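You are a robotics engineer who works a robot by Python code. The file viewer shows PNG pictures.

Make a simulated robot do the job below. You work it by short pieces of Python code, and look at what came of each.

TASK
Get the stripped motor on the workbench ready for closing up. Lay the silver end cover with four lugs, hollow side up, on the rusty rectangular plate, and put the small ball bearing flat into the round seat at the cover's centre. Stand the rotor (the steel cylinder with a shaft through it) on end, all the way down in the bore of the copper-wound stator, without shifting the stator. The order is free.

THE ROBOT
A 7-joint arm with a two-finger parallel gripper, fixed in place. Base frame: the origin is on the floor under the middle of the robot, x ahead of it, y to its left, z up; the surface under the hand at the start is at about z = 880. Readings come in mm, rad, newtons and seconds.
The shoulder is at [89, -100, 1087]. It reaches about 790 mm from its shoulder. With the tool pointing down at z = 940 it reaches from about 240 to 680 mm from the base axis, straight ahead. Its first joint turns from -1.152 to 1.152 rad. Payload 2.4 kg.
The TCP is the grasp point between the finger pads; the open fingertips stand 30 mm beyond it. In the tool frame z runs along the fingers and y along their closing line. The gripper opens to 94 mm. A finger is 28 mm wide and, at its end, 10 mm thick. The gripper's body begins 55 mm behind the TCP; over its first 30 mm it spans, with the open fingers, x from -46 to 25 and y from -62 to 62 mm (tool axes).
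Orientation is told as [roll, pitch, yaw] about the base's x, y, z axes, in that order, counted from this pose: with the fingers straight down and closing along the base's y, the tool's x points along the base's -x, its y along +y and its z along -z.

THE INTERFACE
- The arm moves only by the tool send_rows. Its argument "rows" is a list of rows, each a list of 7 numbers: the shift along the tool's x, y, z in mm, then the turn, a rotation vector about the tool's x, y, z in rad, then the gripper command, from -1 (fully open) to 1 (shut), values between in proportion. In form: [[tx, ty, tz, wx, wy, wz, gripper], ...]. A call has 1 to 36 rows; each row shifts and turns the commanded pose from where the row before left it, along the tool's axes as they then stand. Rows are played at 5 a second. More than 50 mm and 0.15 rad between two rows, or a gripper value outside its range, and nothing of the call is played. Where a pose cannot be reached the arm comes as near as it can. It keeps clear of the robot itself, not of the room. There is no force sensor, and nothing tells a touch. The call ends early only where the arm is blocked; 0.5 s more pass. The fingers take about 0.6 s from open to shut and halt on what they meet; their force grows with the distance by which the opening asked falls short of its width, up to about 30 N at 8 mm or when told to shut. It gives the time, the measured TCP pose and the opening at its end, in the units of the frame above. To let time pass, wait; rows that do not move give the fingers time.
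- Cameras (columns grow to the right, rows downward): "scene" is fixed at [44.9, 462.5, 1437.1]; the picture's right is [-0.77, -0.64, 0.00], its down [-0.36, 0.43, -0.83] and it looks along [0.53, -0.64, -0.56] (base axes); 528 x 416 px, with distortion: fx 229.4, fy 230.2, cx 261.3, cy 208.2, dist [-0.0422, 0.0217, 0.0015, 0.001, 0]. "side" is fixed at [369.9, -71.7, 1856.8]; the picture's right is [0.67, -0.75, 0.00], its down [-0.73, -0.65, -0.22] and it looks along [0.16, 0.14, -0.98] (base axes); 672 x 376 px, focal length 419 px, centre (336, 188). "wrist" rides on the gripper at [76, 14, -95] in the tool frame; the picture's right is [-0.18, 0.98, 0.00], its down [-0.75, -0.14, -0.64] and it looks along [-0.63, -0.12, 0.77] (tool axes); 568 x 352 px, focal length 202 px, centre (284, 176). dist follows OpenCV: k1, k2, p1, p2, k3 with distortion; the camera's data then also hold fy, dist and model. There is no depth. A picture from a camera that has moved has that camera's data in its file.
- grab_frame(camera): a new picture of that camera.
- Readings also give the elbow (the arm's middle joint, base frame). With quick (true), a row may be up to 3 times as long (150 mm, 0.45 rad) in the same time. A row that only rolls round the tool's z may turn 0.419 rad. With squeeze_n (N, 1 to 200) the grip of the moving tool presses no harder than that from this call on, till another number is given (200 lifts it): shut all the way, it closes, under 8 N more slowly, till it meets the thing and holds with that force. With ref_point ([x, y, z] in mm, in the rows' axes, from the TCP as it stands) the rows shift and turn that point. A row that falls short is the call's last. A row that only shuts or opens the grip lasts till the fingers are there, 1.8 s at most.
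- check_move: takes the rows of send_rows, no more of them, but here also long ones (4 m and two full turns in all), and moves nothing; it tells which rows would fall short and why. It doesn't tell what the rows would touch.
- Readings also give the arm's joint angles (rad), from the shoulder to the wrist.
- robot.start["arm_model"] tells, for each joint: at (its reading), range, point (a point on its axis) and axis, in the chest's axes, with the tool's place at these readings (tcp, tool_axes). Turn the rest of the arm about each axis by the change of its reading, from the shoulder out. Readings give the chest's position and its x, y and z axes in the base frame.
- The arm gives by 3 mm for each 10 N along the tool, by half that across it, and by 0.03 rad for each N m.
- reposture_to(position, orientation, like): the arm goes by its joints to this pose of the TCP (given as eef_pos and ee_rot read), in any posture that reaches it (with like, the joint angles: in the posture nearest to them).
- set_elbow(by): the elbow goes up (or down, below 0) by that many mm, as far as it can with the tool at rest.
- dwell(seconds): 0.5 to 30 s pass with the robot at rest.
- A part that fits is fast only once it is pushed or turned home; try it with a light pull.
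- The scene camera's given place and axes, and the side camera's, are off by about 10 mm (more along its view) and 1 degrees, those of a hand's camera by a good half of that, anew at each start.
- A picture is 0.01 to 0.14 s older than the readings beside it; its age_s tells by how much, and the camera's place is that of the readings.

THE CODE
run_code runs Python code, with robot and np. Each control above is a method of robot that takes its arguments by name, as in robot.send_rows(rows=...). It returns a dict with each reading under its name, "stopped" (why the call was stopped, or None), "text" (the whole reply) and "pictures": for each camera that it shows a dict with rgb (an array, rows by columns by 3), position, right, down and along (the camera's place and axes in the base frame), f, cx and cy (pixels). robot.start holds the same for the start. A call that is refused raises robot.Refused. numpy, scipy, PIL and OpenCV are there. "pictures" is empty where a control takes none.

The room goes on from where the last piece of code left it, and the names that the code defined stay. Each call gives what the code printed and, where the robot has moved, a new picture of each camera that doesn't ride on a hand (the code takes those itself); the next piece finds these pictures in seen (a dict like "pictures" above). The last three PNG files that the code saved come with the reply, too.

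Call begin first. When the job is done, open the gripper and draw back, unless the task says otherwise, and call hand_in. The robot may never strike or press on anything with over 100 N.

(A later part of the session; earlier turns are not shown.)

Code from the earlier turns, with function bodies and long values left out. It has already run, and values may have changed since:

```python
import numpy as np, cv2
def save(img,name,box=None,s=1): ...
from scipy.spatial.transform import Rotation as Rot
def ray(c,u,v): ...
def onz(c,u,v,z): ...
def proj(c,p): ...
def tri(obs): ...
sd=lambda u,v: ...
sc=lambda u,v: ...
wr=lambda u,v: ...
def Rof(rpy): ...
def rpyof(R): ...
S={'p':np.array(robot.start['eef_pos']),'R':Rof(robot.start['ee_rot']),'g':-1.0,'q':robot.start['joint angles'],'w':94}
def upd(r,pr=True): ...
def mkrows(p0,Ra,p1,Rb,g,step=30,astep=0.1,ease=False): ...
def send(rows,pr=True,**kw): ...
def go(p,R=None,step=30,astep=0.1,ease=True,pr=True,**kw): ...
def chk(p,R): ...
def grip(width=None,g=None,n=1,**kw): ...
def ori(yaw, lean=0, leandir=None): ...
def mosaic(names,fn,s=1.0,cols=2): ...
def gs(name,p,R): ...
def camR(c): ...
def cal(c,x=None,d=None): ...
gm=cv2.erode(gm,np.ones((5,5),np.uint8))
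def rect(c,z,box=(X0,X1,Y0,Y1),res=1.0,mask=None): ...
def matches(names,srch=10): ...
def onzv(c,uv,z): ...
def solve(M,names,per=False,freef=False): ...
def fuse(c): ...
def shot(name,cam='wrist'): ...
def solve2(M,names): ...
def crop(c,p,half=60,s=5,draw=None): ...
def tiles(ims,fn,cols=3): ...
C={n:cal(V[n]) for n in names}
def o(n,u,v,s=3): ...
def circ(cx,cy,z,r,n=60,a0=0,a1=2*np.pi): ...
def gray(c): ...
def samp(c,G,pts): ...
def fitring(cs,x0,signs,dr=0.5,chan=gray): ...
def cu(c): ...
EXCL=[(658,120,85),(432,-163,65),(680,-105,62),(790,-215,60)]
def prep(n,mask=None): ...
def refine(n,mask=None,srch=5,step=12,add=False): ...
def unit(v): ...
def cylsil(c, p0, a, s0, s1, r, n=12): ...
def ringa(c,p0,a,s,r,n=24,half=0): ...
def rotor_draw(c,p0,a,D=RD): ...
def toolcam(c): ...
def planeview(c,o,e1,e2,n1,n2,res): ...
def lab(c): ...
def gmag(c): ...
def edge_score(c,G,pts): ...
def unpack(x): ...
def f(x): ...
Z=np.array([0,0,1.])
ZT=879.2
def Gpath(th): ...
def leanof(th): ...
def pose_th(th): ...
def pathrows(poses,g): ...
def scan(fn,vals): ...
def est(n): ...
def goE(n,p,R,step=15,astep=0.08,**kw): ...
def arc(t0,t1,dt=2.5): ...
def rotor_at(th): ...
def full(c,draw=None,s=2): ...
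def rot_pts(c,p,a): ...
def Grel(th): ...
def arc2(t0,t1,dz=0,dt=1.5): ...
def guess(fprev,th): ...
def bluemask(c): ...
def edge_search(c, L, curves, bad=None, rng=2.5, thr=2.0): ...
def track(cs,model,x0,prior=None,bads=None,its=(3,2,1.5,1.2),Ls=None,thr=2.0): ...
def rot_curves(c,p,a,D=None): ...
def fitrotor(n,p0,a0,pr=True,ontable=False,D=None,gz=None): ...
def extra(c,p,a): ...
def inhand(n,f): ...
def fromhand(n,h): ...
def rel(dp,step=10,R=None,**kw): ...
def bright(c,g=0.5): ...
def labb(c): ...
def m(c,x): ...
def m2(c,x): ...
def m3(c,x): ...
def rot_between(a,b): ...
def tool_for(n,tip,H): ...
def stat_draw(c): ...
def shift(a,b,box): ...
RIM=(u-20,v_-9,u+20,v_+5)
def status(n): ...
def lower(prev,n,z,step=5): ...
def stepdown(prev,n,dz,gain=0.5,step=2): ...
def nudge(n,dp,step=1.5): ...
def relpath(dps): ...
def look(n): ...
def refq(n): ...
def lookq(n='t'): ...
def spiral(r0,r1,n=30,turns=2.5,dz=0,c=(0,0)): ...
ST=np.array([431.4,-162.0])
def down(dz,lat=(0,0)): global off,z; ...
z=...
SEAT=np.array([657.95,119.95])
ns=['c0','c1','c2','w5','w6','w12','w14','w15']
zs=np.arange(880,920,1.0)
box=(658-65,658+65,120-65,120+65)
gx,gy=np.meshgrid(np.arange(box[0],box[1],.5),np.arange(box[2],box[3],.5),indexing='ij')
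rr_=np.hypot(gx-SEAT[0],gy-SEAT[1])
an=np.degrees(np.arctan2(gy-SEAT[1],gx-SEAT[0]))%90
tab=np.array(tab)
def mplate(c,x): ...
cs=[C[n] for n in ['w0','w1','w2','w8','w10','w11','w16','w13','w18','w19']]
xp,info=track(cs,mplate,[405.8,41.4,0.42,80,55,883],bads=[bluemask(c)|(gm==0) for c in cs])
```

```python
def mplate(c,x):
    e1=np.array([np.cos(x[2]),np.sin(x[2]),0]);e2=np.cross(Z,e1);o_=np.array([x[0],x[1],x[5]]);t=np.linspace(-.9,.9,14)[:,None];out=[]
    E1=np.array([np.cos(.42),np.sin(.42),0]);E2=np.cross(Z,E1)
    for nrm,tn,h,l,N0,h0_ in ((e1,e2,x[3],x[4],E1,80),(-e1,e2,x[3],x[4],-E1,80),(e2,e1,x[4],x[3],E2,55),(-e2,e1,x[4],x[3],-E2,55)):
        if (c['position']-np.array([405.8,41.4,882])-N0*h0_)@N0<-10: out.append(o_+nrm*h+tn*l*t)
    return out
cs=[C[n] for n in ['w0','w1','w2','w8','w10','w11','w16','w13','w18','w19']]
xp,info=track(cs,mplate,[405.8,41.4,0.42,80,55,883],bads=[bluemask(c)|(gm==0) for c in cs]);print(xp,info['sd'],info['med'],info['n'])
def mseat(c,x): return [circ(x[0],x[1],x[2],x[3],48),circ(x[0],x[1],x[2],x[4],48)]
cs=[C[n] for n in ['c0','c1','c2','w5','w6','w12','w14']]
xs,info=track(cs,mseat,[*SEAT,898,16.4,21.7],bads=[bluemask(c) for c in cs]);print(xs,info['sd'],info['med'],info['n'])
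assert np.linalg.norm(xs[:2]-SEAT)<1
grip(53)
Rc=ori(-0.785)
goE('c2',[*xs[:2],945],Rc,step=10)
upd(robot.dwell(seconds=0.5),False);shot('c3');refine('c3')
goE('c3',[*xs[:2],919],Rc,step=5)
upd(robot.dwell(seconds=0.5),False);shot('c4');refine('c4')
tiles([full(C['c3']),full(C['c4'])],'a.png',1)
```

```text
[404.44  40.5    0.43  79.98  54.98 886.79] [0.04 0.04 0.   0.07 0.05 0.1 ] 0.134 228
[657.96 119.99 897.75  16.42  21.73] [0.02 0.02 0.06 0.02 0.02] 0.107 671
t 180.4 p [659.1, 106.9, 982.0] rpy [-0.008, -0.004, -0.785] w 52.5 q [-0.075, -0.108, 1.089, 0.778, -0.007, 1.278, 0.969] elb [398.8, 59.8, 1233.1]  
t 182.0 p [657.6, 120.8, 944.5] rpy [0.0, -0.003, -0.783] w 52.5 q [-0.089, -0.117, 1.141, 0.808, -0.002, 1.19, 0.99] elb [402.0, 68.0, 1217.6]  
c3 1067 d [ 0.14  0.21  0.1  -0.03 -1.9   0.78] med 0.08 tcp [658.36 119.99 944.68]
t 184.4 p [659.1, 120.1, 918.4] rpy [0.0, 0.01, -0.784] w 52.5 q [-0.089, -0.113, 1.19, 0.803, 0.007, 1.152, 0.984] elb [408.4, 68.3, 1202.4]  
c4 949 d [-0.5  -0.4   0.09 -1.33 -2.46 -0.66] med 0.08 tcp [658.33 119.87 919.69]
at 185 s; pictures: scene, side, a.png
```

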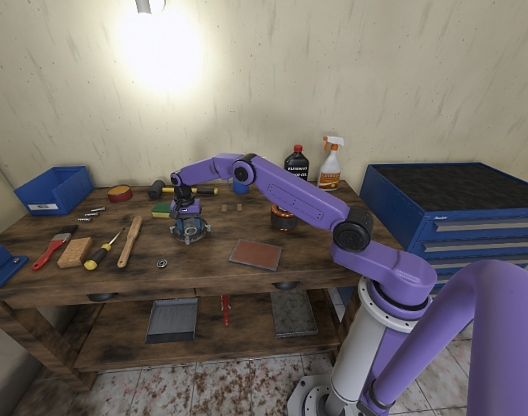

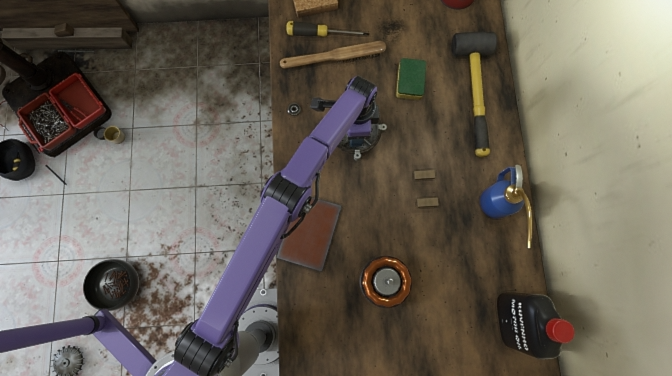

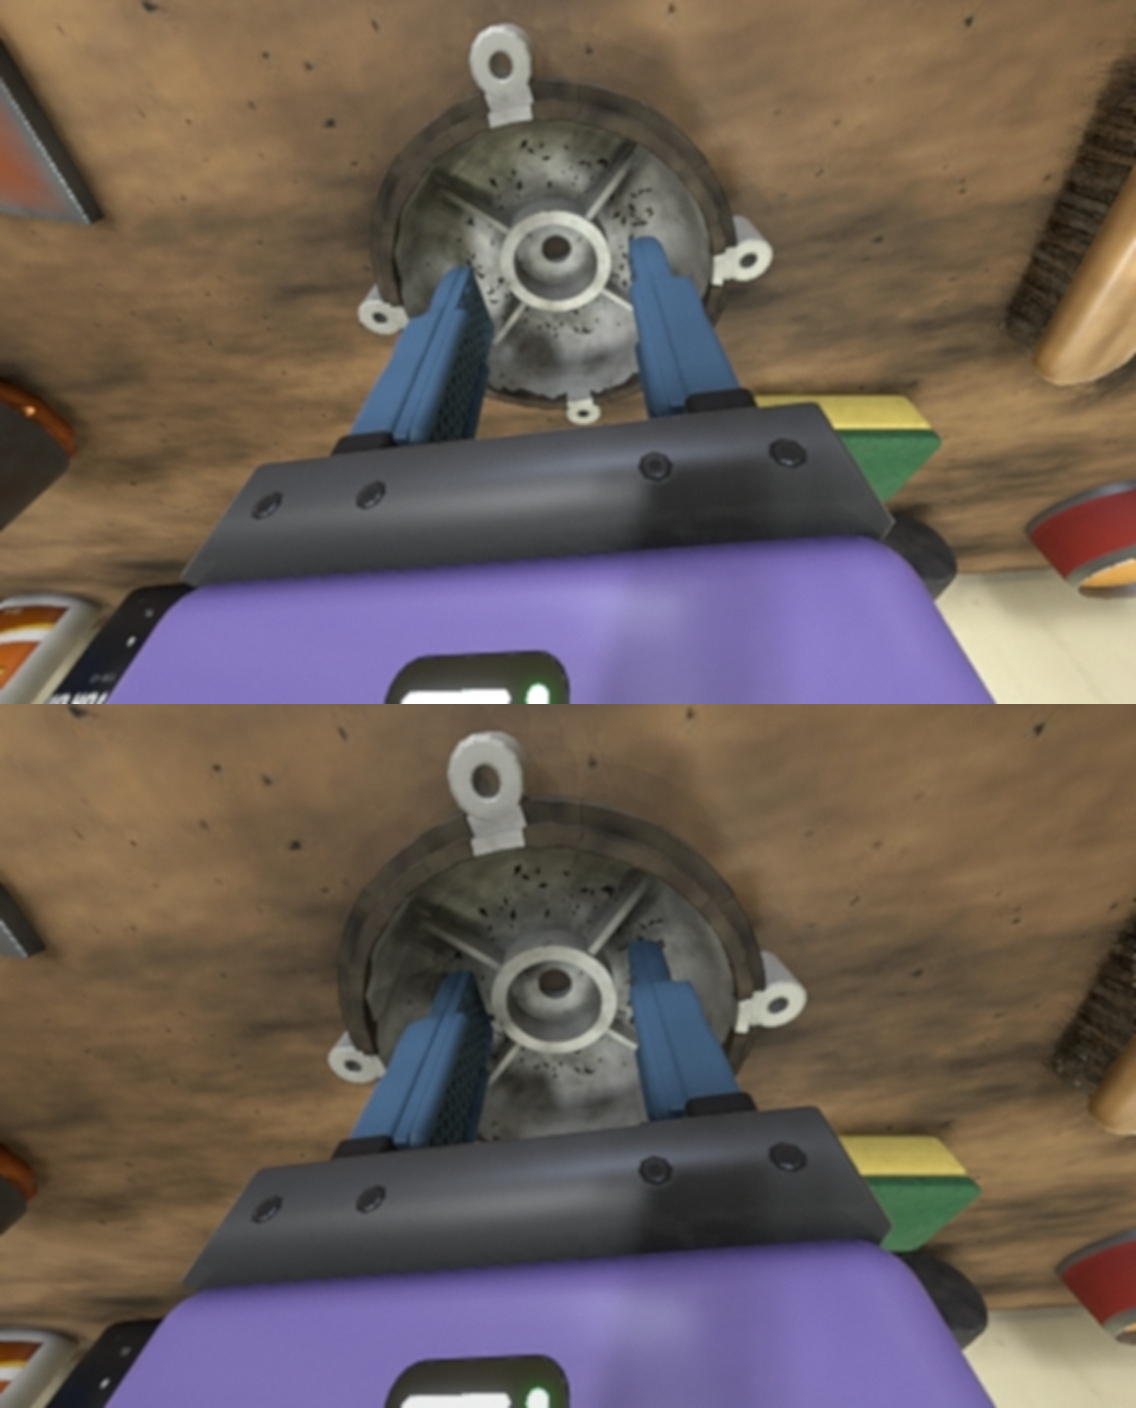

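```python
rel([0,0,-1],1,pr=False)
grip(g=1,squeeze_n=22)
upd(robot.dwell(seconds=0.5),False);shot('c5');refine('c5')
pe,Re=est('c5');HC=(Re.T@(np.array([*xs[:2],ZT])-pe),Re.T@Z);print(HC)
rel([0,0,30],5)
upd(robot.dwell(seconds=0.5),False);shot('c6');refine('c6')
print(shift('c5','c6',(245,120,310,178)),shift('c5','c6',(222,10,265,60)))
tiles([full(C['c5']),full(C['c6'])],'a.png',1)
```

```text
t 186.8 p [658.0, 121.0, 919.1] rpy [0.0, 0.01, -0.784] w 42.5 q [-0.089, -0.113, 1.192, 0.801, 0.005, 1.15, 0.984] elb [408.4, 68.3, 1202.4]  
c5 947 d [-0.29 -1.15 -0.36 -0.88 -1.64 -0.09] med 0.07 tcp [658.29 119.78 918.72]
(array([ 0.13, -0.08, 39.52]), array([ 0.01, -0.  , -1.  ]))
t 189.2 p [658.3, 121.1, 947.4] rpy [0.0, 0.01, -0.784] w 42.5 q [-0.093, -0.11, 1.141, 0.796, 0.005, 1.208, 0.984] elb [403.2, 69.0, 1217.0]  
c6 1090 d [-0.01 -0.37 -0.08 -1.4  -2.02  0.42] med 0.08 tcp [658.18 119.88 947.77]
(np.float64(0.0), np.float64(0.0), 0.99) (np.float64(0.0), np.float64(0.0), 0.99)
at 190 s; pictures: scene, side, a.png
```

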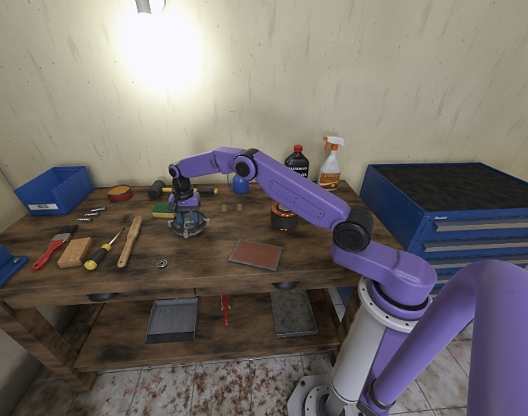

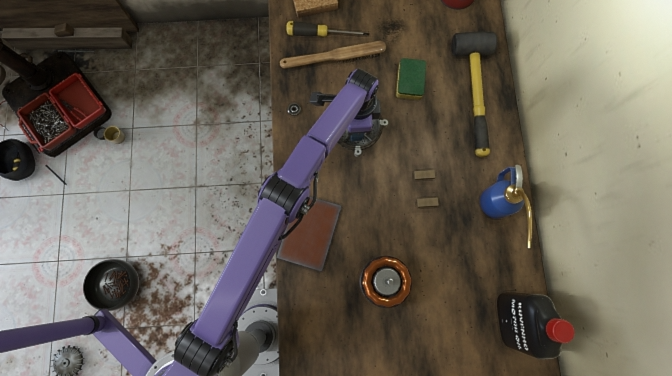

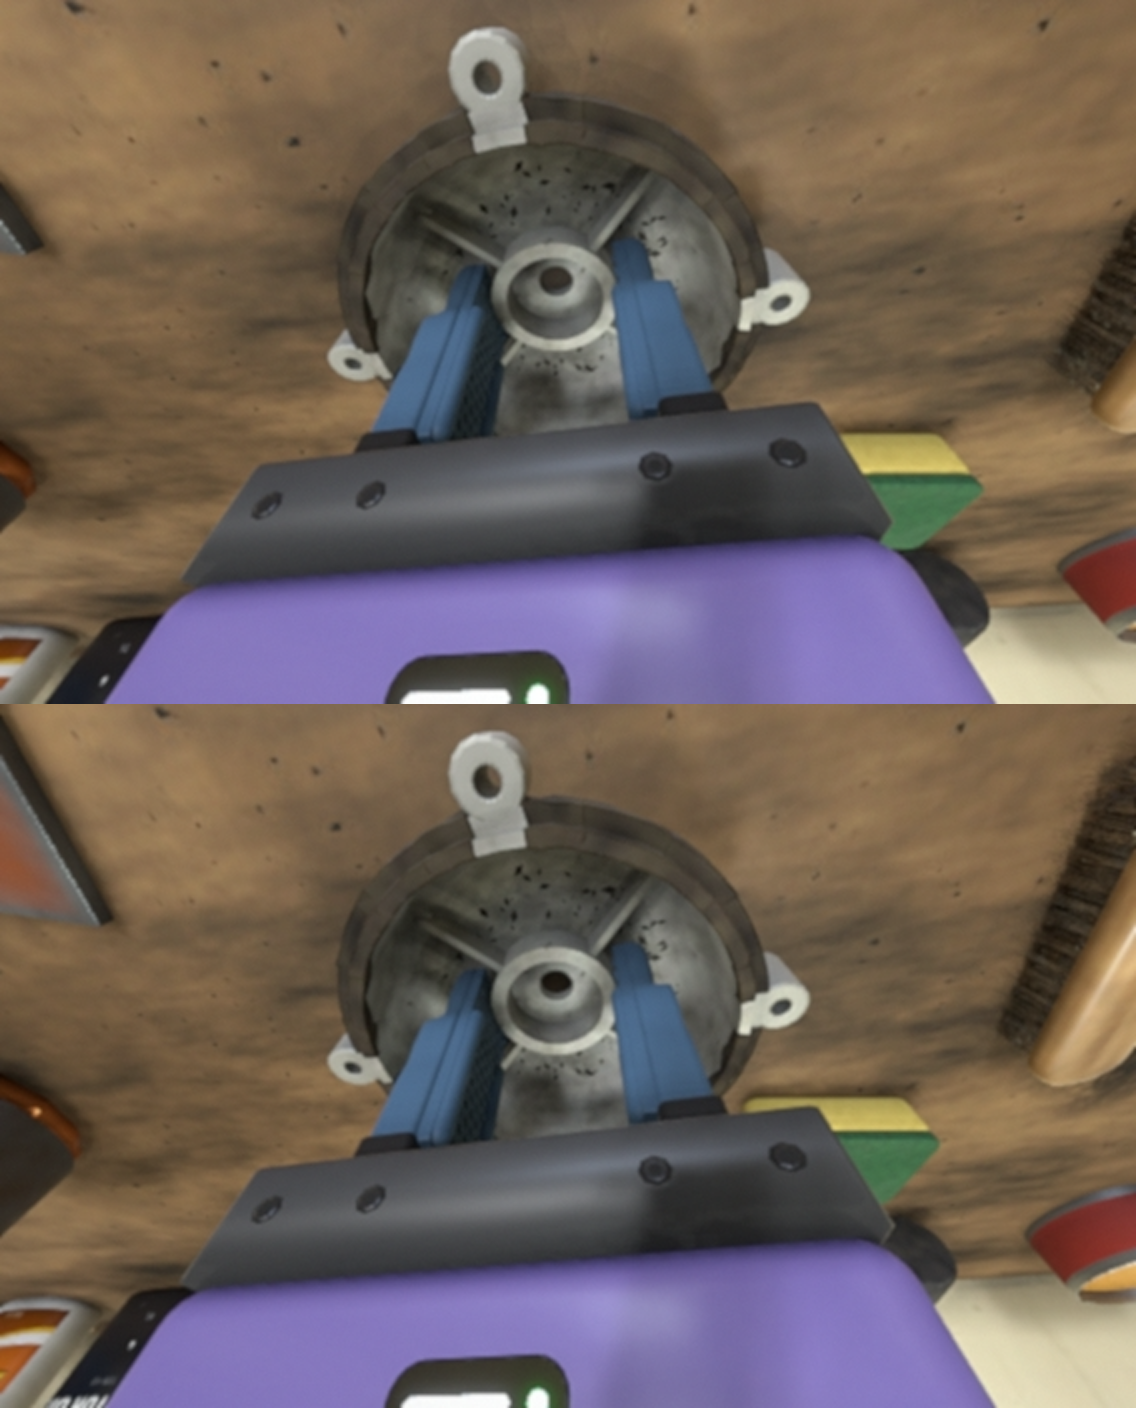

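```python
PL=np.array([404.4,40.5,887.0])
pe,Re=est('c6');Rt=Rot.from_euler('z',0.43).as_matrix()@rot_between(Re@HC[1],Z)@Re
goE('c6',PL+[0,0,25]-Rt@HC[0],Rt,step=14)
upd(robot.dwell(seconds=0.5),False);shot('c7');refine('c7');print(fromhand('c7',HC),shift('c5','c7',(245,120,310,178)),shift('c5','c7',(222,10,265,60)))
p,R=tool_for('c7',PL+[0,0,4],HC);goE('c7',p,R,step=5)
upd(robot.dwell(seconds=0.5),False);shot('c8');refine('c8');print(fromhand('c8',HC))
zc=fromhand('c8',HC)[0][2]
rel([0,0,886.8-1.5-zc],1.2)
upd(robot.dwell(seconds=0.5),False);shot('c9');refine('c9');print(fromhand('c9',HC),shift('c5','c9',(245,120,310,178)),shift('c5','c9',(222,10,265,60)))
tiles([full(C['c9'])],'a.png',1)
```

```text
t 194.3 p [404.8, 42.4, 949.3] rpy [0.001, 0.007, -0.354] w 42.5 q [0.216, -0.464, 0.407, 2.271, 0.01, 0.469, 0.593] elb [264.1, 2.5, 1378.3]  
c7 565 d [ 0.13  0.1   0.98 -0.1   0.11  0.27] med 0.07 tcp [405.4   41.77 951.15]
(array([405.  ,  41.87, 911.63]), array([ 0., -0.,  1.])) (np.float64(-0.125), np.float64(-0.25), 0.74) (np.float64(0.5), np.float64(-0.125), 0.93)
t 196.4 p [403.6, 40.6, 930.4] rpy [0.001, 0.007, -0.356] w 42.5 q [0.218, -0.463, 0.473, 2.279, 0.014, 0.394, 0.588] elb [282.3, 8.4, 1365.6]  
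c8 475 d [ 0.15  0.09 -0.02 -0.01 -0.51  0.48] med 0.07 tcp [404.4   40.36 930.57]
(array([404.04,  40.47, 891.05]), array([-0., -0.,  1.]))
t 198.4 p [404.2, 39.9, 925.5] rpy [0.001, 0.007, -0.356] w 42.5 q [0.218, -0.463, 0.489, 2.278, 0.014, 0.38, 0.588] elb [286.5, 8.2, 1364.2]  
c9 460 d [ 0.62 -0.37  0.72 -0.42 -0.1  -0.25] med 0.07 tcp [405.11  39.95 926.69]
(array([404.77,  40.06, 887.17]), array([-0., -0.,  1.])) (np.float64(0.0), np.float64(-0.125), 0.74) (np.float64(0.625), np.float64(-0.125), 0.93)
at 199 s; pictures: scene, side, a.png
```

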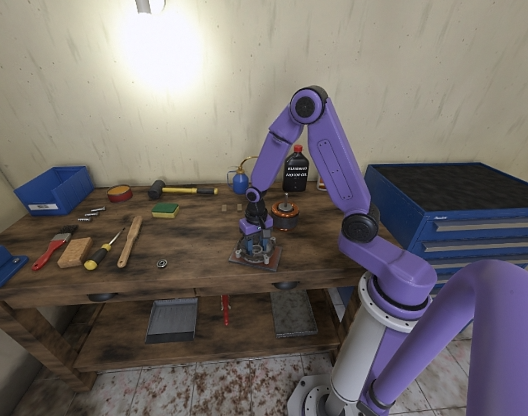

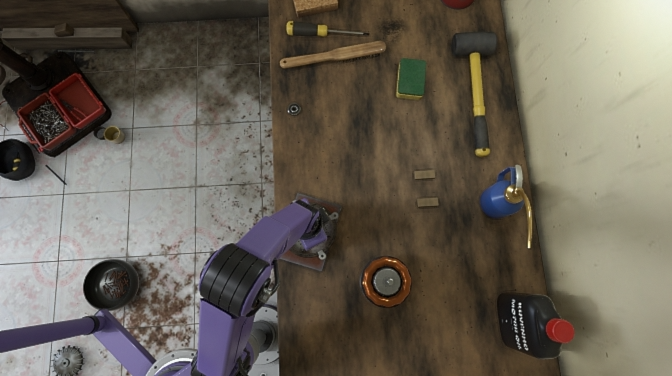

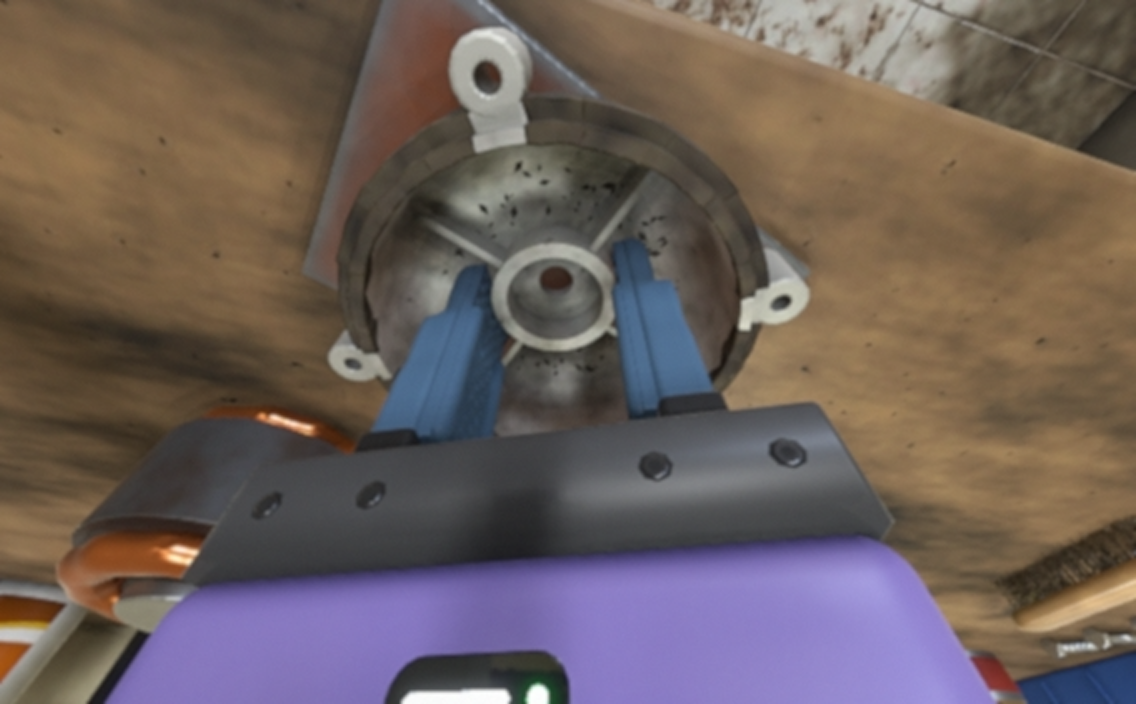

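```python
grip(53,n=2)
rel([0,0,45],8)
EXCL.append((404.7,40,100))
upd(robot.dwell(seconds=0.5),False);shot('d0');refine('d0')
gs('d1',[410,45,975],ori(1.0));refine('d1')
gs('d2',[420,45,985],ori(2.2));refine('d2')
gs('d3',[450,55,975],ori(0.4,-0.1));refine('d3')
cs=[C[n] for n in ['d0','d1','d2','d3']]
xs2,info=track(cs,mseat,[404.75,40.05,905.7,16.4,21.7],bads=[bluemask(c) for c in cs]);print(xs2,info['sd'],info['med'],info['n'])
tiles([crop(c,xs2[:3],40,8,mseat(c,xs2)+[circ(*xs2[:2],xs2[2]-12,16.6,24)])[0] for c in cs],'a.png',2)
go([520,180,985],ori(0.4),pr=False)
gs('b0',[604,274,950],ori(0.4));refine('b0',add=True)
gs('b1',[604,274,950],ori(-0.9));refine('b1',add=True)
gs('b2',[604,274,950],ori(1.7));refine('b2',add=True)
tiles([crop(C[n],[603.8,273.6,887],28,10)[0] for n in ['b0','b1','b2']],'b.png')
```

```text
t 199.9 p [404.2, 40.0, 925.3] rpy [0.001, 0.004, -0.357] w 53.4 q [0.218, -0.463, 0.489, 2.279, 0.01, 0.375, 0.59] elb [286.5, 8.2, 1364.2]  
t 201.8 p [404.7, 39.8, 969.2] rpy [0.002, 0.006, -0.357] w 53.4 q [0.211, -0.454, 0.344, 2.264, 0.009, 0.539, 0.59] elb [251.6, 2.1, 1387.1]  
d0 618 d [ 0.58  0.42  0.35  0.01  0.03 -0.29] med 0.07 tcp [405.24  40.19 969.57]
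t 206.3 p [408.5, 44.7, 973.5] rpy [-0.001, 0.004, 0.995] w 53.4 q [0.346, -0.658, 0.361, 2.201, -0.007, 0.581, -0.681] elb [247.8, -6.0, 1382.4]  
d1 857 d [ 0.48  0.81  0.67 -0.17  0.5   1.02] med 0.09 tcp [409.38  45.   974.53]
t 210.2 p [420.1, 46.0, 985.6] rpy [-0.008, 0.0, 2.201] w 53.4 q [0.464, -0.796, 0.377, 2.107, 0.005, 0.651, -1.874] elb [245.7, -20.2, 1380.6]  
d2 485 d [-0.1  -0.51  0.31 -0.63  0.06  1.44] med 0.07 tcp [421.26  44.92 986.57]
t 215.2 p [449.4, 54.2, 976.1] rpy [-0.007, 0.106, 0.402] w 53.4 q [0.274, -0.56, 0.497, 1.953, -0.026, 0.796, -0.096] elb [284.8, 14.0, 1364.9]  
d3 722 d [ 0.76 -0.32  0.37  0.03  0.55 -0.52] med 0.08 tcp [450.66  54.33 976.16]
[405.05  40.18 905.84  16.44  21.71] [0.02 0.02 0.06 0.02 0.02] 0.109 375
t 219.1 p [605.4, 275.6, 951.7] rpy [-0.002, -0.001, 0.401] w 53.4 q [-0.178, -0.312, 1.131, 0.801, -0.002, 1.208, 0.089] elb [373.9, 155.4, 1220.5]  
b0 240 d [ 0.2  -0.27  0.46 -0.3   0.27  0.32] med 0.09 tcp [605.25 275.53 952.1 ]
t 223.1 p [604.5, 275.3, 949.8] rpy [0.0, -0.003, -0.902] w 53.4 q [-0.305, -0.154, 1.11, 0.852, -0.002, 1.182, 1.36] elb [373.5, 164.6, 1229.1]  
b1 126 d [-0.03 -0.48  0.87  0.3   0.01  1.29] med 0.1 tcp [604.32 275.06 950.36]
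t 229.7 p [602.4, 273.5, 949.1] rpy [-0.001, -0.005, 1.7] w 53.4 q [-0.072, -0.44, 1.147, 0.778, 0.002, 1.215, -1.189] elb [374.5, 144.2, 1218.6]  
b2 265 d [-0.01 -0.22 -0.09 -0.41  0.55  0.29] med 0.12 tcp [602.97 273.16 949.75]
at 230 s; pictures: scene, side, a.png, b.png
```

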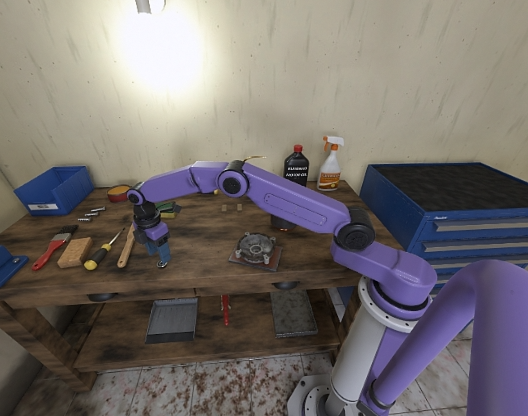

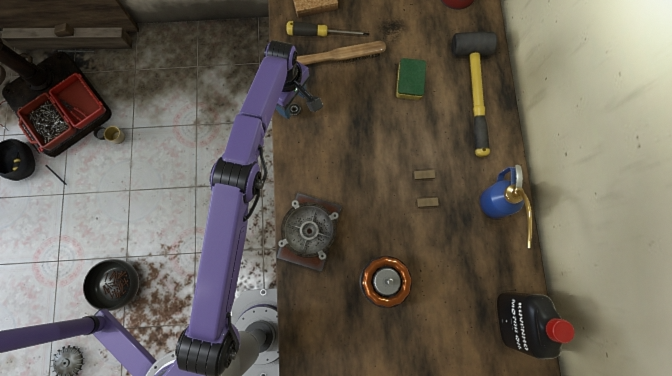

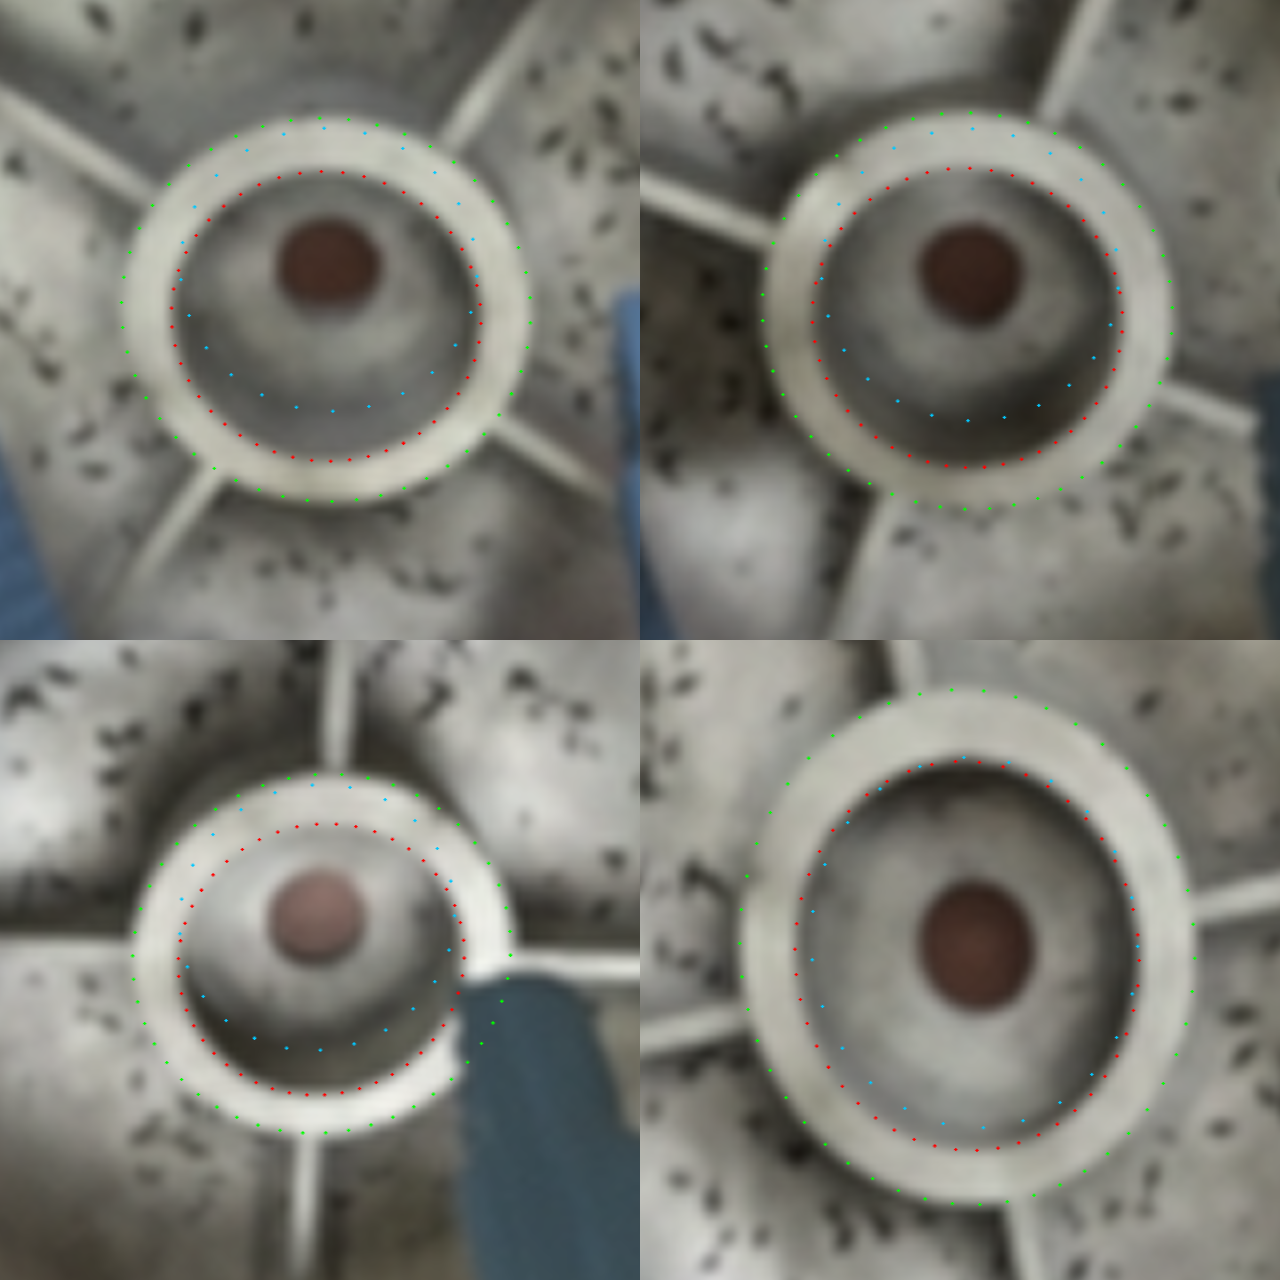

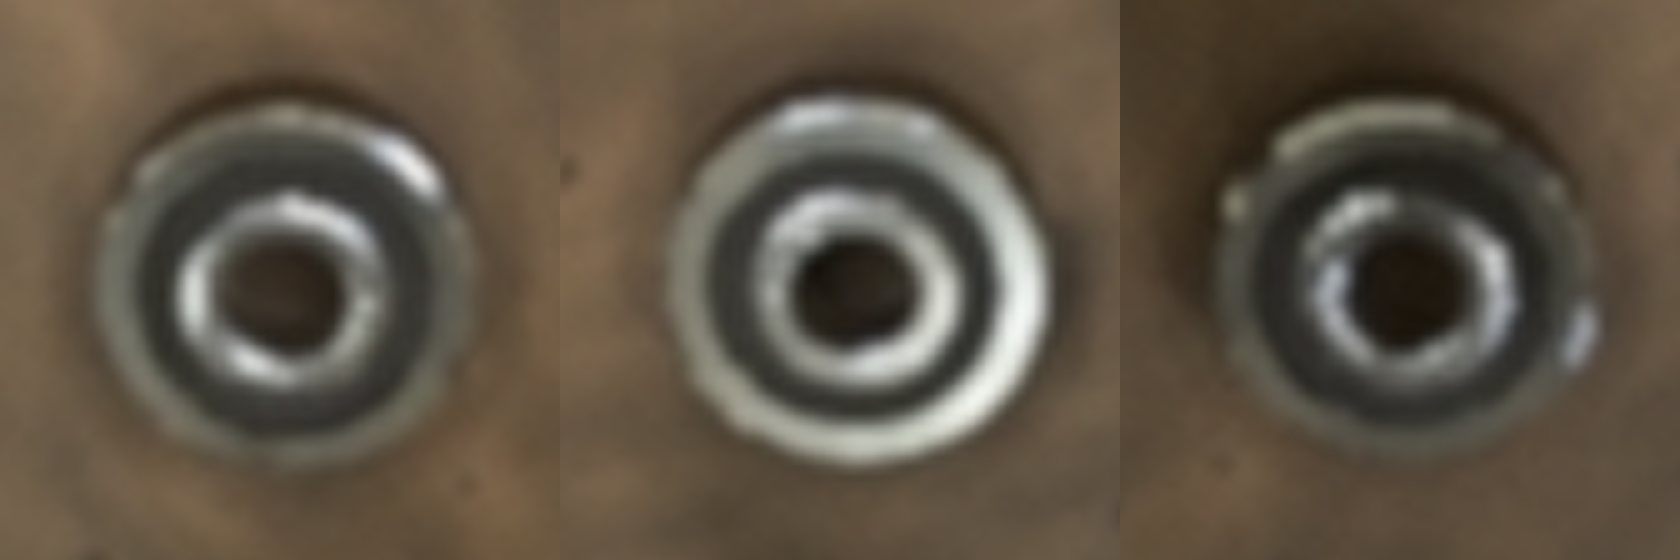

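```python
def mbear(c,x): return [circ(x[0],x[1],x[2],x[3],32),circ(x[0],x[1],x[2],x[4],40),circ(x[0],x[1],x[2],x[5],48)]
cs=[C[n] for n in ['b0','b1','b2','w4','w5']]
xb,info=track(cs,mbear,[603.8,273.6,888.8,5.4,8.9,12.9],its=(1.5,1.2,1.0));print(xb,info['sd'],info['med'],info['n'])
Rb=ori(0.4)
goE('b2',[*xb[:2],935],Rb,step=12,astep=0.1)
grip(46)
upd(robot.dwell(seconds=0.5),False);shot('b3');refine('b3')
goE('b3',[*xb[:2],914.6],Rb,step=4)
upd(robot.dwell(seconds=0.5),False);shot('b4');refine('b4')
pe,Re=est('b4')
def tips(pe,Re,w): return [np.array([pe+Re@[x_,s_*w/2,30] for x_ in np.linspace(-14,14,8) for s_ in (-1,1)])]
tiles([crop(C['b4'],xb[:3],50,8,mbear(C['b4'],xb)[2:]+tips(pe,Re,S['w']))[0]],'a.png',1)
```

```text
[604.22 274.   888.67   5.27   9.02  12.61] [0.02 0.02 0.05 0.03 0.03 0.02] 0.225 529
t 233.2 p [603.5, 274.8, 935.3] rpy [-0.001, -0.002, 0.402] w 53.4 q [-0.194, -0.291, 1.147, 0.834, -0.002, 1.157, 0.086] elb [375.6, 152.9, 1217.4]  
t 234.0 p [603.5, 274.8, 935.2] rpy [-0.001, -0.002, 0.402] w 46.6 q [-0.194, -0.291, 1.147, 0.834, -0.002, 1.157, 0.086] elb [375.6, 152.9, 1217.4]  
b3 227 d [ 0.17 -0.21 -0.04 -0.32  0.78 -0.22] med 0.07 tcp [604.42 274.37 934.95]
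t 236.4 p [603.1, 274.9, 914.6] rpy [-0.001, -0.002, 0.402] w 46.6 q [-0.195, -0.291, 1.183, 0.838, -0.002, 1.117, 0.086] elb [380.2, 154.5, 1204.4]  
b4 172 d [ 0.65 -0.17  0.26  0.54  0.36 -0.52] med 0.09 tcp [603.9  274.63 914.98]
at 237 s; pictures: scene, side, a.png
```

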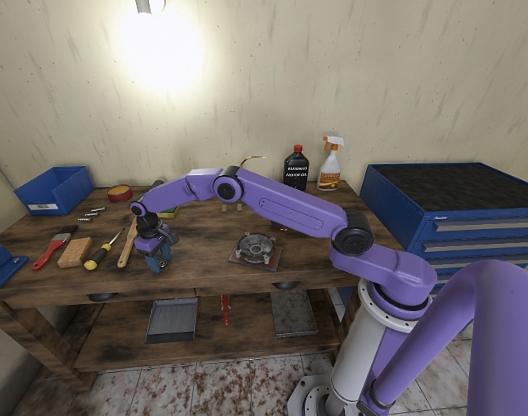

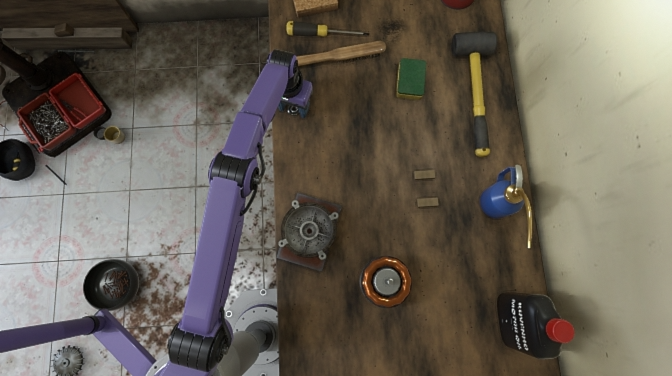

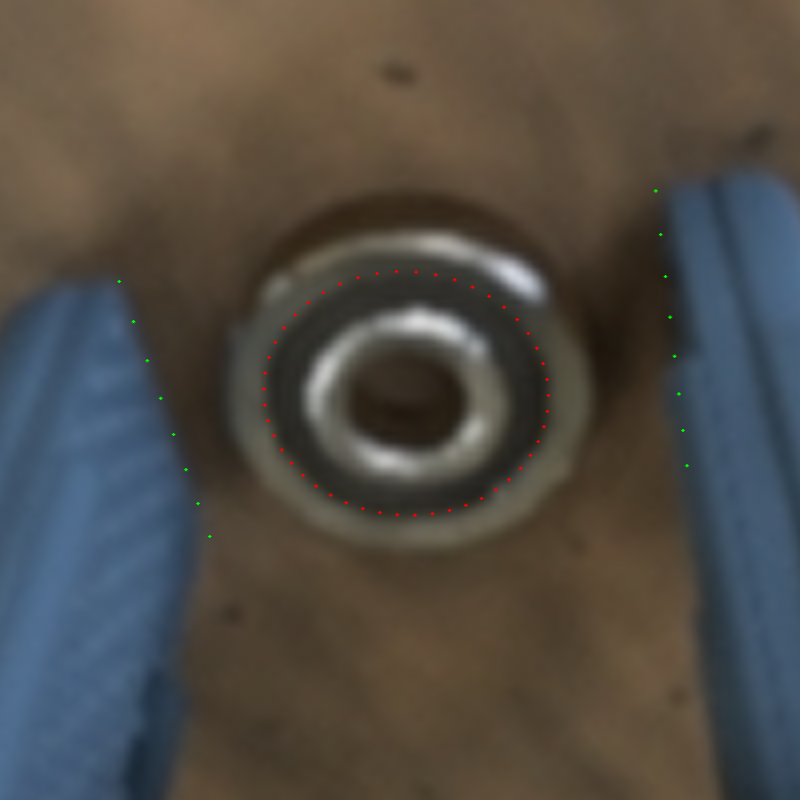

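```python
rel([0.2,-0.4,-0.7],1,pr=False)
grip(g=1,squeeze_n=15)
upd(robot.dwell(seconds=0.5),False);shot('b5');refine('b5')
def fitbear(n,p0,fixz=None):
    c=C[n]
    def m(c,x): return [circ(x[0],x[1],x[2],xb[3],32),circ(x[0],x[1],x[2],xb[4],40),circ(x[0],x[1],x[2],xb[5],48)]
    x,info=track([c],m,p0,(lambda x:[(x[2]-fixz)/0.01]) if fixz else None,[bluemask(c)],its=(1.5,1.2,1.0))
    pe,Re=est(n);print(n,x,info['med'],info['n'],'in tool',Re.T@(x-pe));return x
x5=fitbear('b5',xb[:3],xb[2]);fitbear('b4',xb[:3],xb[2])
pe,Re=est('b5');HB=(Re.T@(x5-pe),Re.T@Z)
rel([0,0,20],4)
upd(robot.dwell(seconds=0.5),False);shot('b6');refine('b6')
u,v_=proj(C['b5'],x5)[0].astype(int);BB=(u-14,v_-14,u+14,v_+14);print(shift('b5','b6',BB))
tiles([crop(C[n],fromhand(n,HB)[0],45,8,[circ(*fromhand(n,HB)[0],16,40)])[0] for n in ('b5','b6')],'a.png',2)
```

```text
t 238.8 p [603.2, 274.4, 913.1] rpy [-0.005, 0.005, 0.401] w 30.8 q [-0.201, -0.284, 1.194, 0.817, -0.003, 1.136, 0.086] elb [378.4, 156.3, 1200.8]  
b5 158 d [ 0.98 -0.08  0.89 -0.15 -0.12  0.08] med 0.08 tcp [604.66 274.23 914.11]
b5 [604.32 274.15 888.67] 0.148 94 in tool [ 0.2   0.16 25.44]
b4 [604.49 274.18 888.67] 0.18 98 in tool [-0.3  -0.62 26.31]
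t 241.0 p [603.6, 274.7, 932.8] rpy [-0.005, 0.005, 0.401] w 30.8 q [-0.201, -0.283, 1.155, 0.824, -0.003, 1.169, 0.086] elb [377.4, 154.3, 1212.9]  
b6 208 d [ 0.55 -0.9   0.45 -0.08  0.58 -0.17] med 0.08 tcp [604.26 273.77 933.07]
(np.float64(0.0), np.float64(0.0), 0.95)
at 241 s; pictures: scene, side, a.png
```

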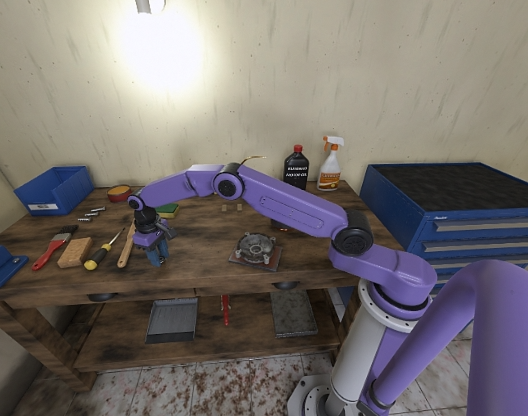

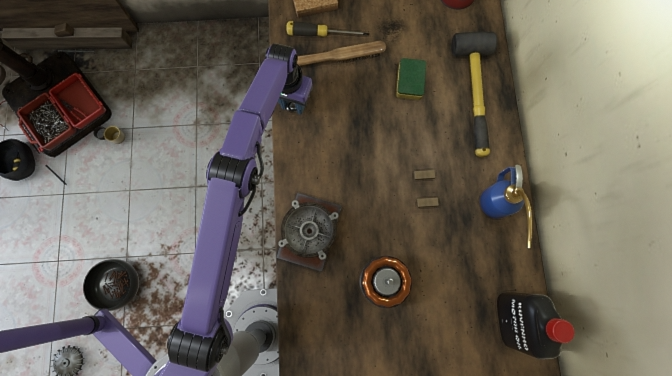

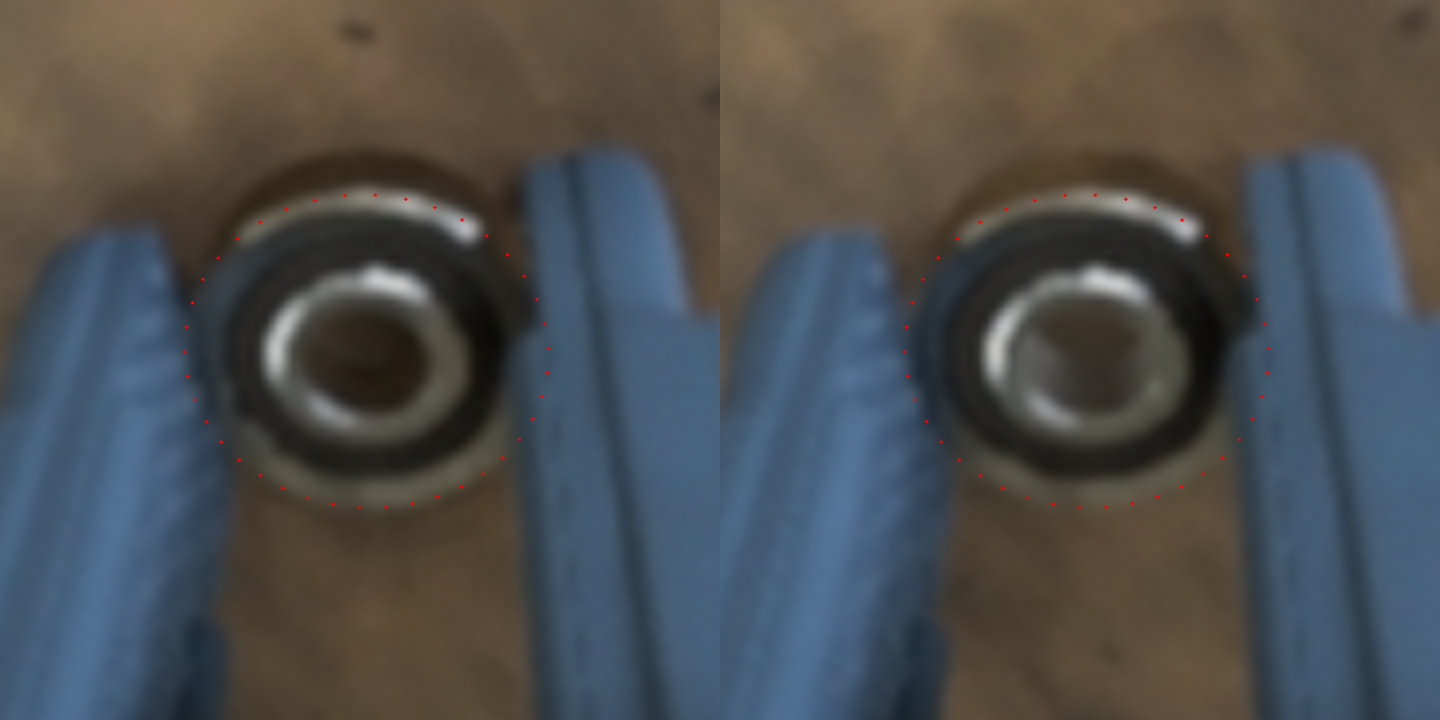

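```python
SE=xs2[:2].copy()
p,R=tool_for('b6',[590,240,960],HB);goE('b6',p,R,step=12,pr=False)
upd(robot.dwell(seconds=0.5),False);shot('b7');refine('b7')
p,R=tool_for('b7',[*SE,955],HB);goE('b7',p,R,step=15,pr=False)
upd(robot.dwell(seconds=0.5),False);shot('b8');refine('b8');print(fromhand('b8',HB),shift('b5','b8',BB))
p,R=tool_for('b8',[*SE,920],HB);goE('b8',p,R,step=6,pr=False)
def lookb(n='t'):
    upd(robot.dwell(seconds=0.5),False);shot(n);refq(n);p,a=fromhand(n,HB)
    off=(p-9*a)[:2]-SE;print('  z',round(p[2],2),'off',off,'tilt',a[:2]*1000,'w',S['w'],'slip',np.array(shift('b5',n,BB)));return p[2],off
z,off=lookb('b9')
tiles([crop(C[n],fromhand(n,HB)[0],45,8,[circ(*fromhand(n,HB)[0],16,40)]+mseat(C[n],xs2))[0] for n in ('b8','b9')],'a.png',2)
```

```text
b7 379 d [ 0.03  0.17 -0.7  -0.15 -0.72  0.  ] med 0.09 tcp [590.71 240.02 985.53]
b8 248 d [ 0.01 -0.07  0.01 -0.26  0.07  0.1 ] med 0.09 tcp [404.29  40.21 979.09]
(array([404.03,  40.12, 953.65]), array([-0.,  0.,  1.])) (np.float64(0.5), np.float64(0.625), 0.72)
  z 920.88 off [-0.04  0.16] tilt [-2.57 -0.09] w 30.8 slip [0.38 0.5  0.76]
at 252 s; pictures: scene, side, a.png
```

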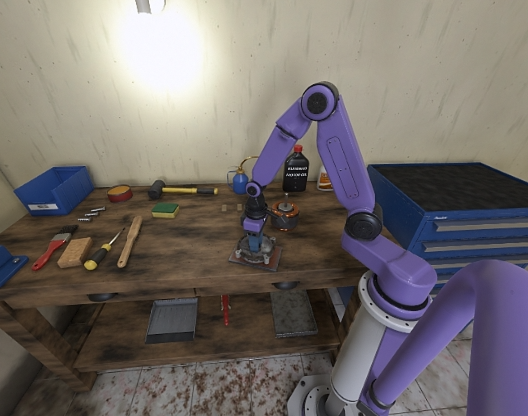

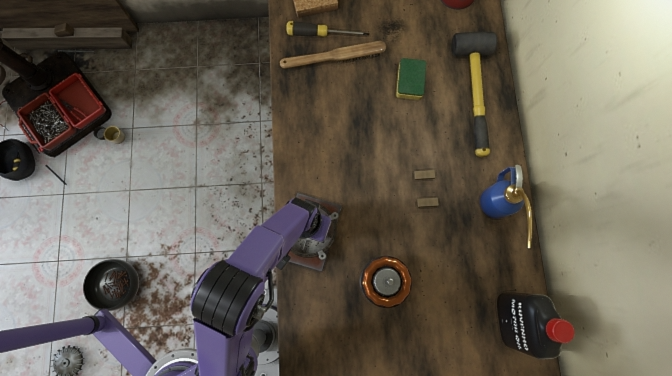

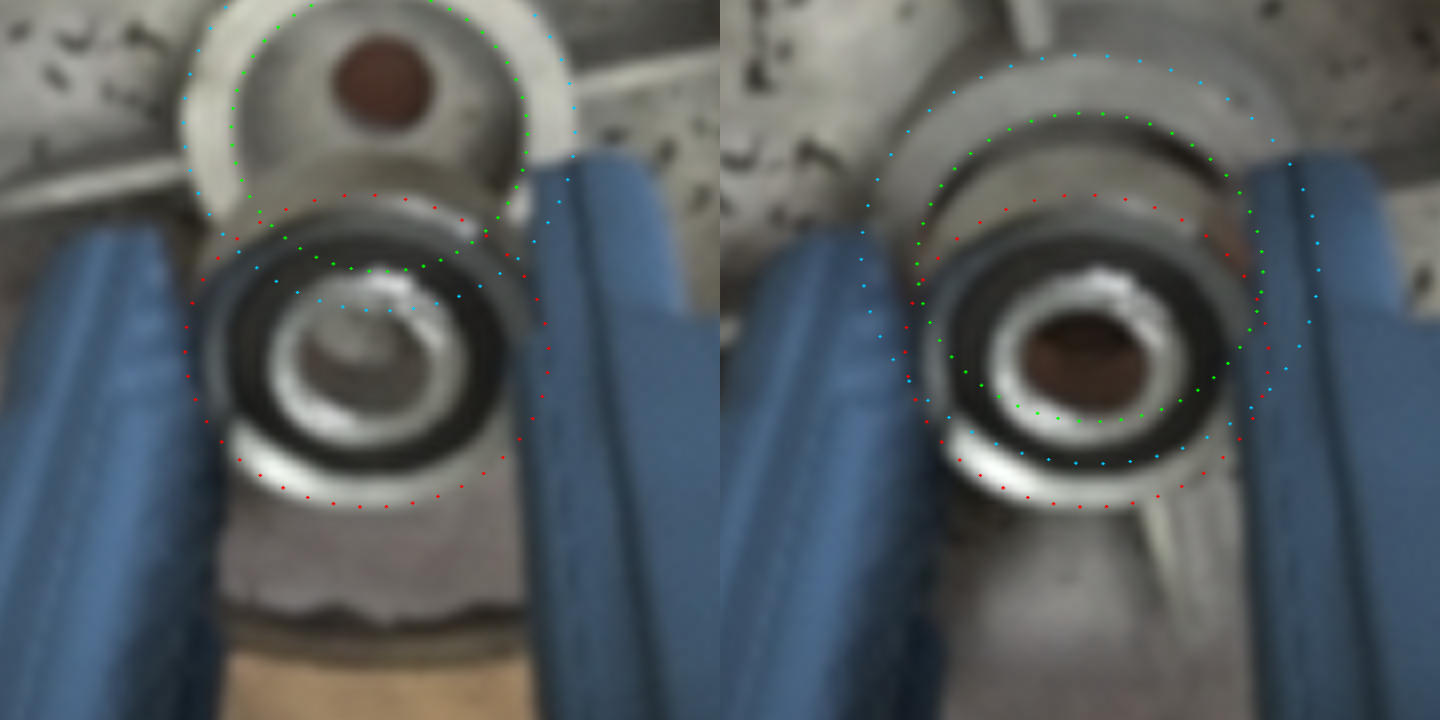

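```python
relpath([[0,0,-(z-916.2)/4]]*4);z,off=lookb()
for k in range(5):
    if np.linalg.norm(off)<0.4 and z>915.5: break
    relpath([[-0.5*off[0],-0.5*off[1],0.5*(916.2-z)],[0,0,0]]);z,off=lookb()
z0=z
relpath([[0,0,-(z-913.3)/4]]*4);z,off=lookb('b10')
tiles([crop(C[n],fromhand(n,HB)[0],45,8,[circ(*fromhand(n,HB)[0],16,40)]+mseat(C[n],xs2))[0] for n in ('t','b10')],'a.png',2)
```

```text
z 917.24 off [-0.06  0.22] tilt [-1.86  0.48] w 30.8 slip [0.38 0.5  0.76]
  z 912.57 off [0.45 1.26] tilt [-2.23 -0.08] w 30.8 slip [0.38 0.5  0.76]
at 255 s; pictures: scene, side, a.png
```

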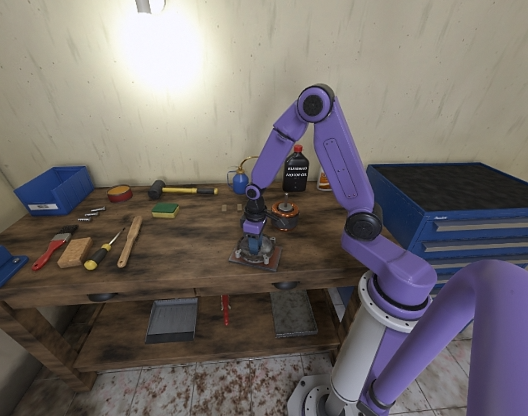

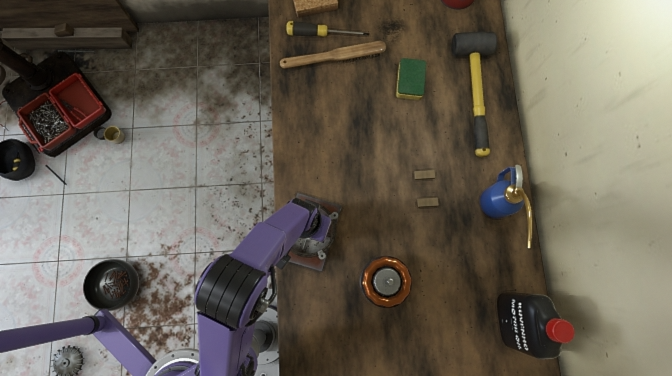

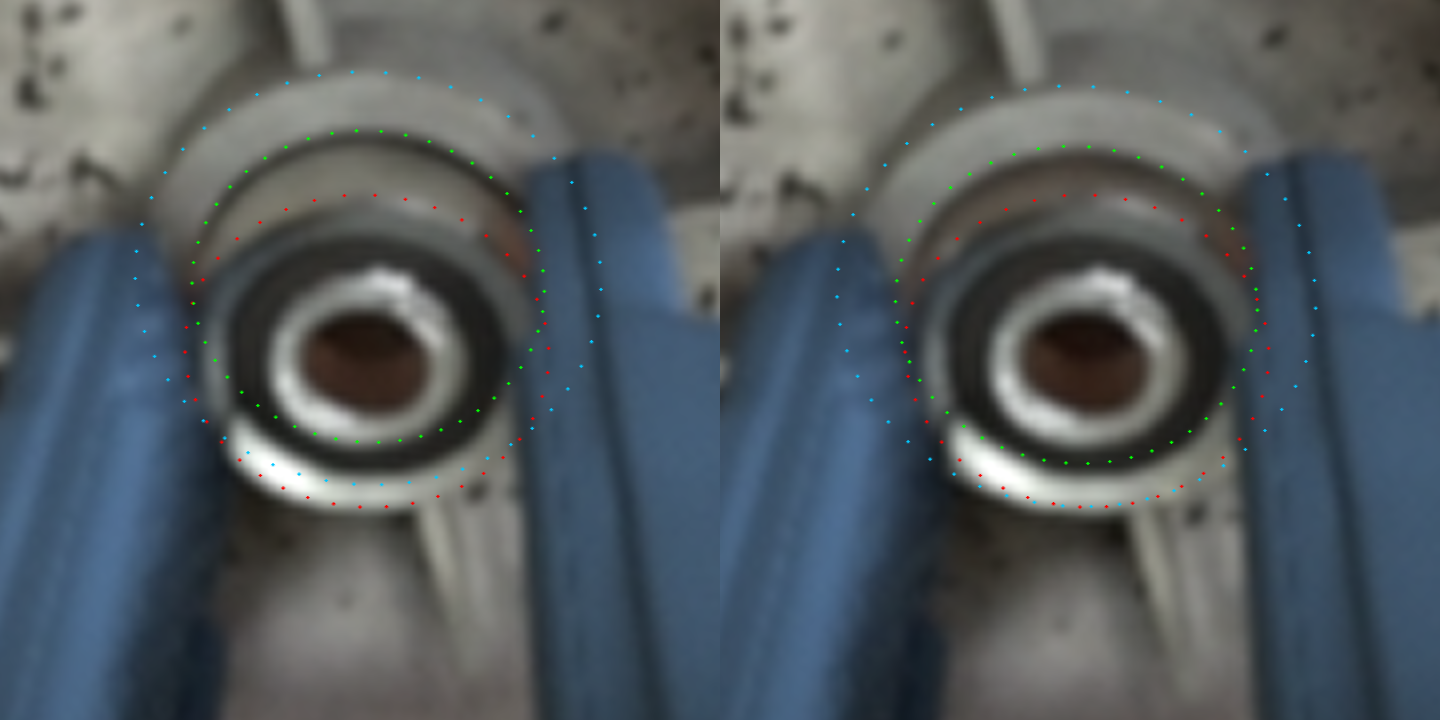

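```python
relpath([[-0.05,-0.15,-0.6]]*2+[[0,0,0]]);z,off=lookb()
grip(38,n=3)
upd(robot.dwell(seconds=0.7),False);shot('e0');refine('e0')
rel([0,0,40],6)
grip(70)
upd(robot.dwell(seconds=0.5),False);shot('e1');refine('e1')
tiles([crop(C[n],[*SE,903],45,8)[0] for n in ('e0','e1')],'a.png',2)
```

```text
z 911.89 off [-0.06  0.81] tilt [-3.35 -1.44] w 30.8 slip [0.5  0.5  0.76]
t 256.9 p [404.0, 40.5, 937.1] rpy [0.0, 0.001, 0.401] w 39.9 q [0.318, -0.607, 0.464, 2.251, 0.0, 0.428, -0.11] elb [273.9, 1.2, 1367.1]  
e0 269 d [ 0.77  0.85 -0.41  0.71  0.22  0.52] med 0.09 tcp [405.44  40.65 937.26]
t 259.8 p [404.5, 42.5, 975.5] rpy [-0.007, 0.006, 0.397] w 37.9 q [0.305, -0.597, 0.339, 2.231, -0.012, 0.576, -0.094] elb [241.5, -5.8, 1384.5]  
t 260.6 p [404.5, 42.4, 975.5] rpy [-0.007, 0.006, 0.397] w 70.0 q [0.305, -0.597, 0.339, 2.231, -0.012, 0.576, -0.094] elb [241.5, -5.8, 1384.5]  
e1 274 d [ 0.63  0.37  0.47 -0.18 -0.26 -0.01] med 0.11 tcp [405.3   41.66 976.16]
at 261 s; pictures: scene, side, a.png
```

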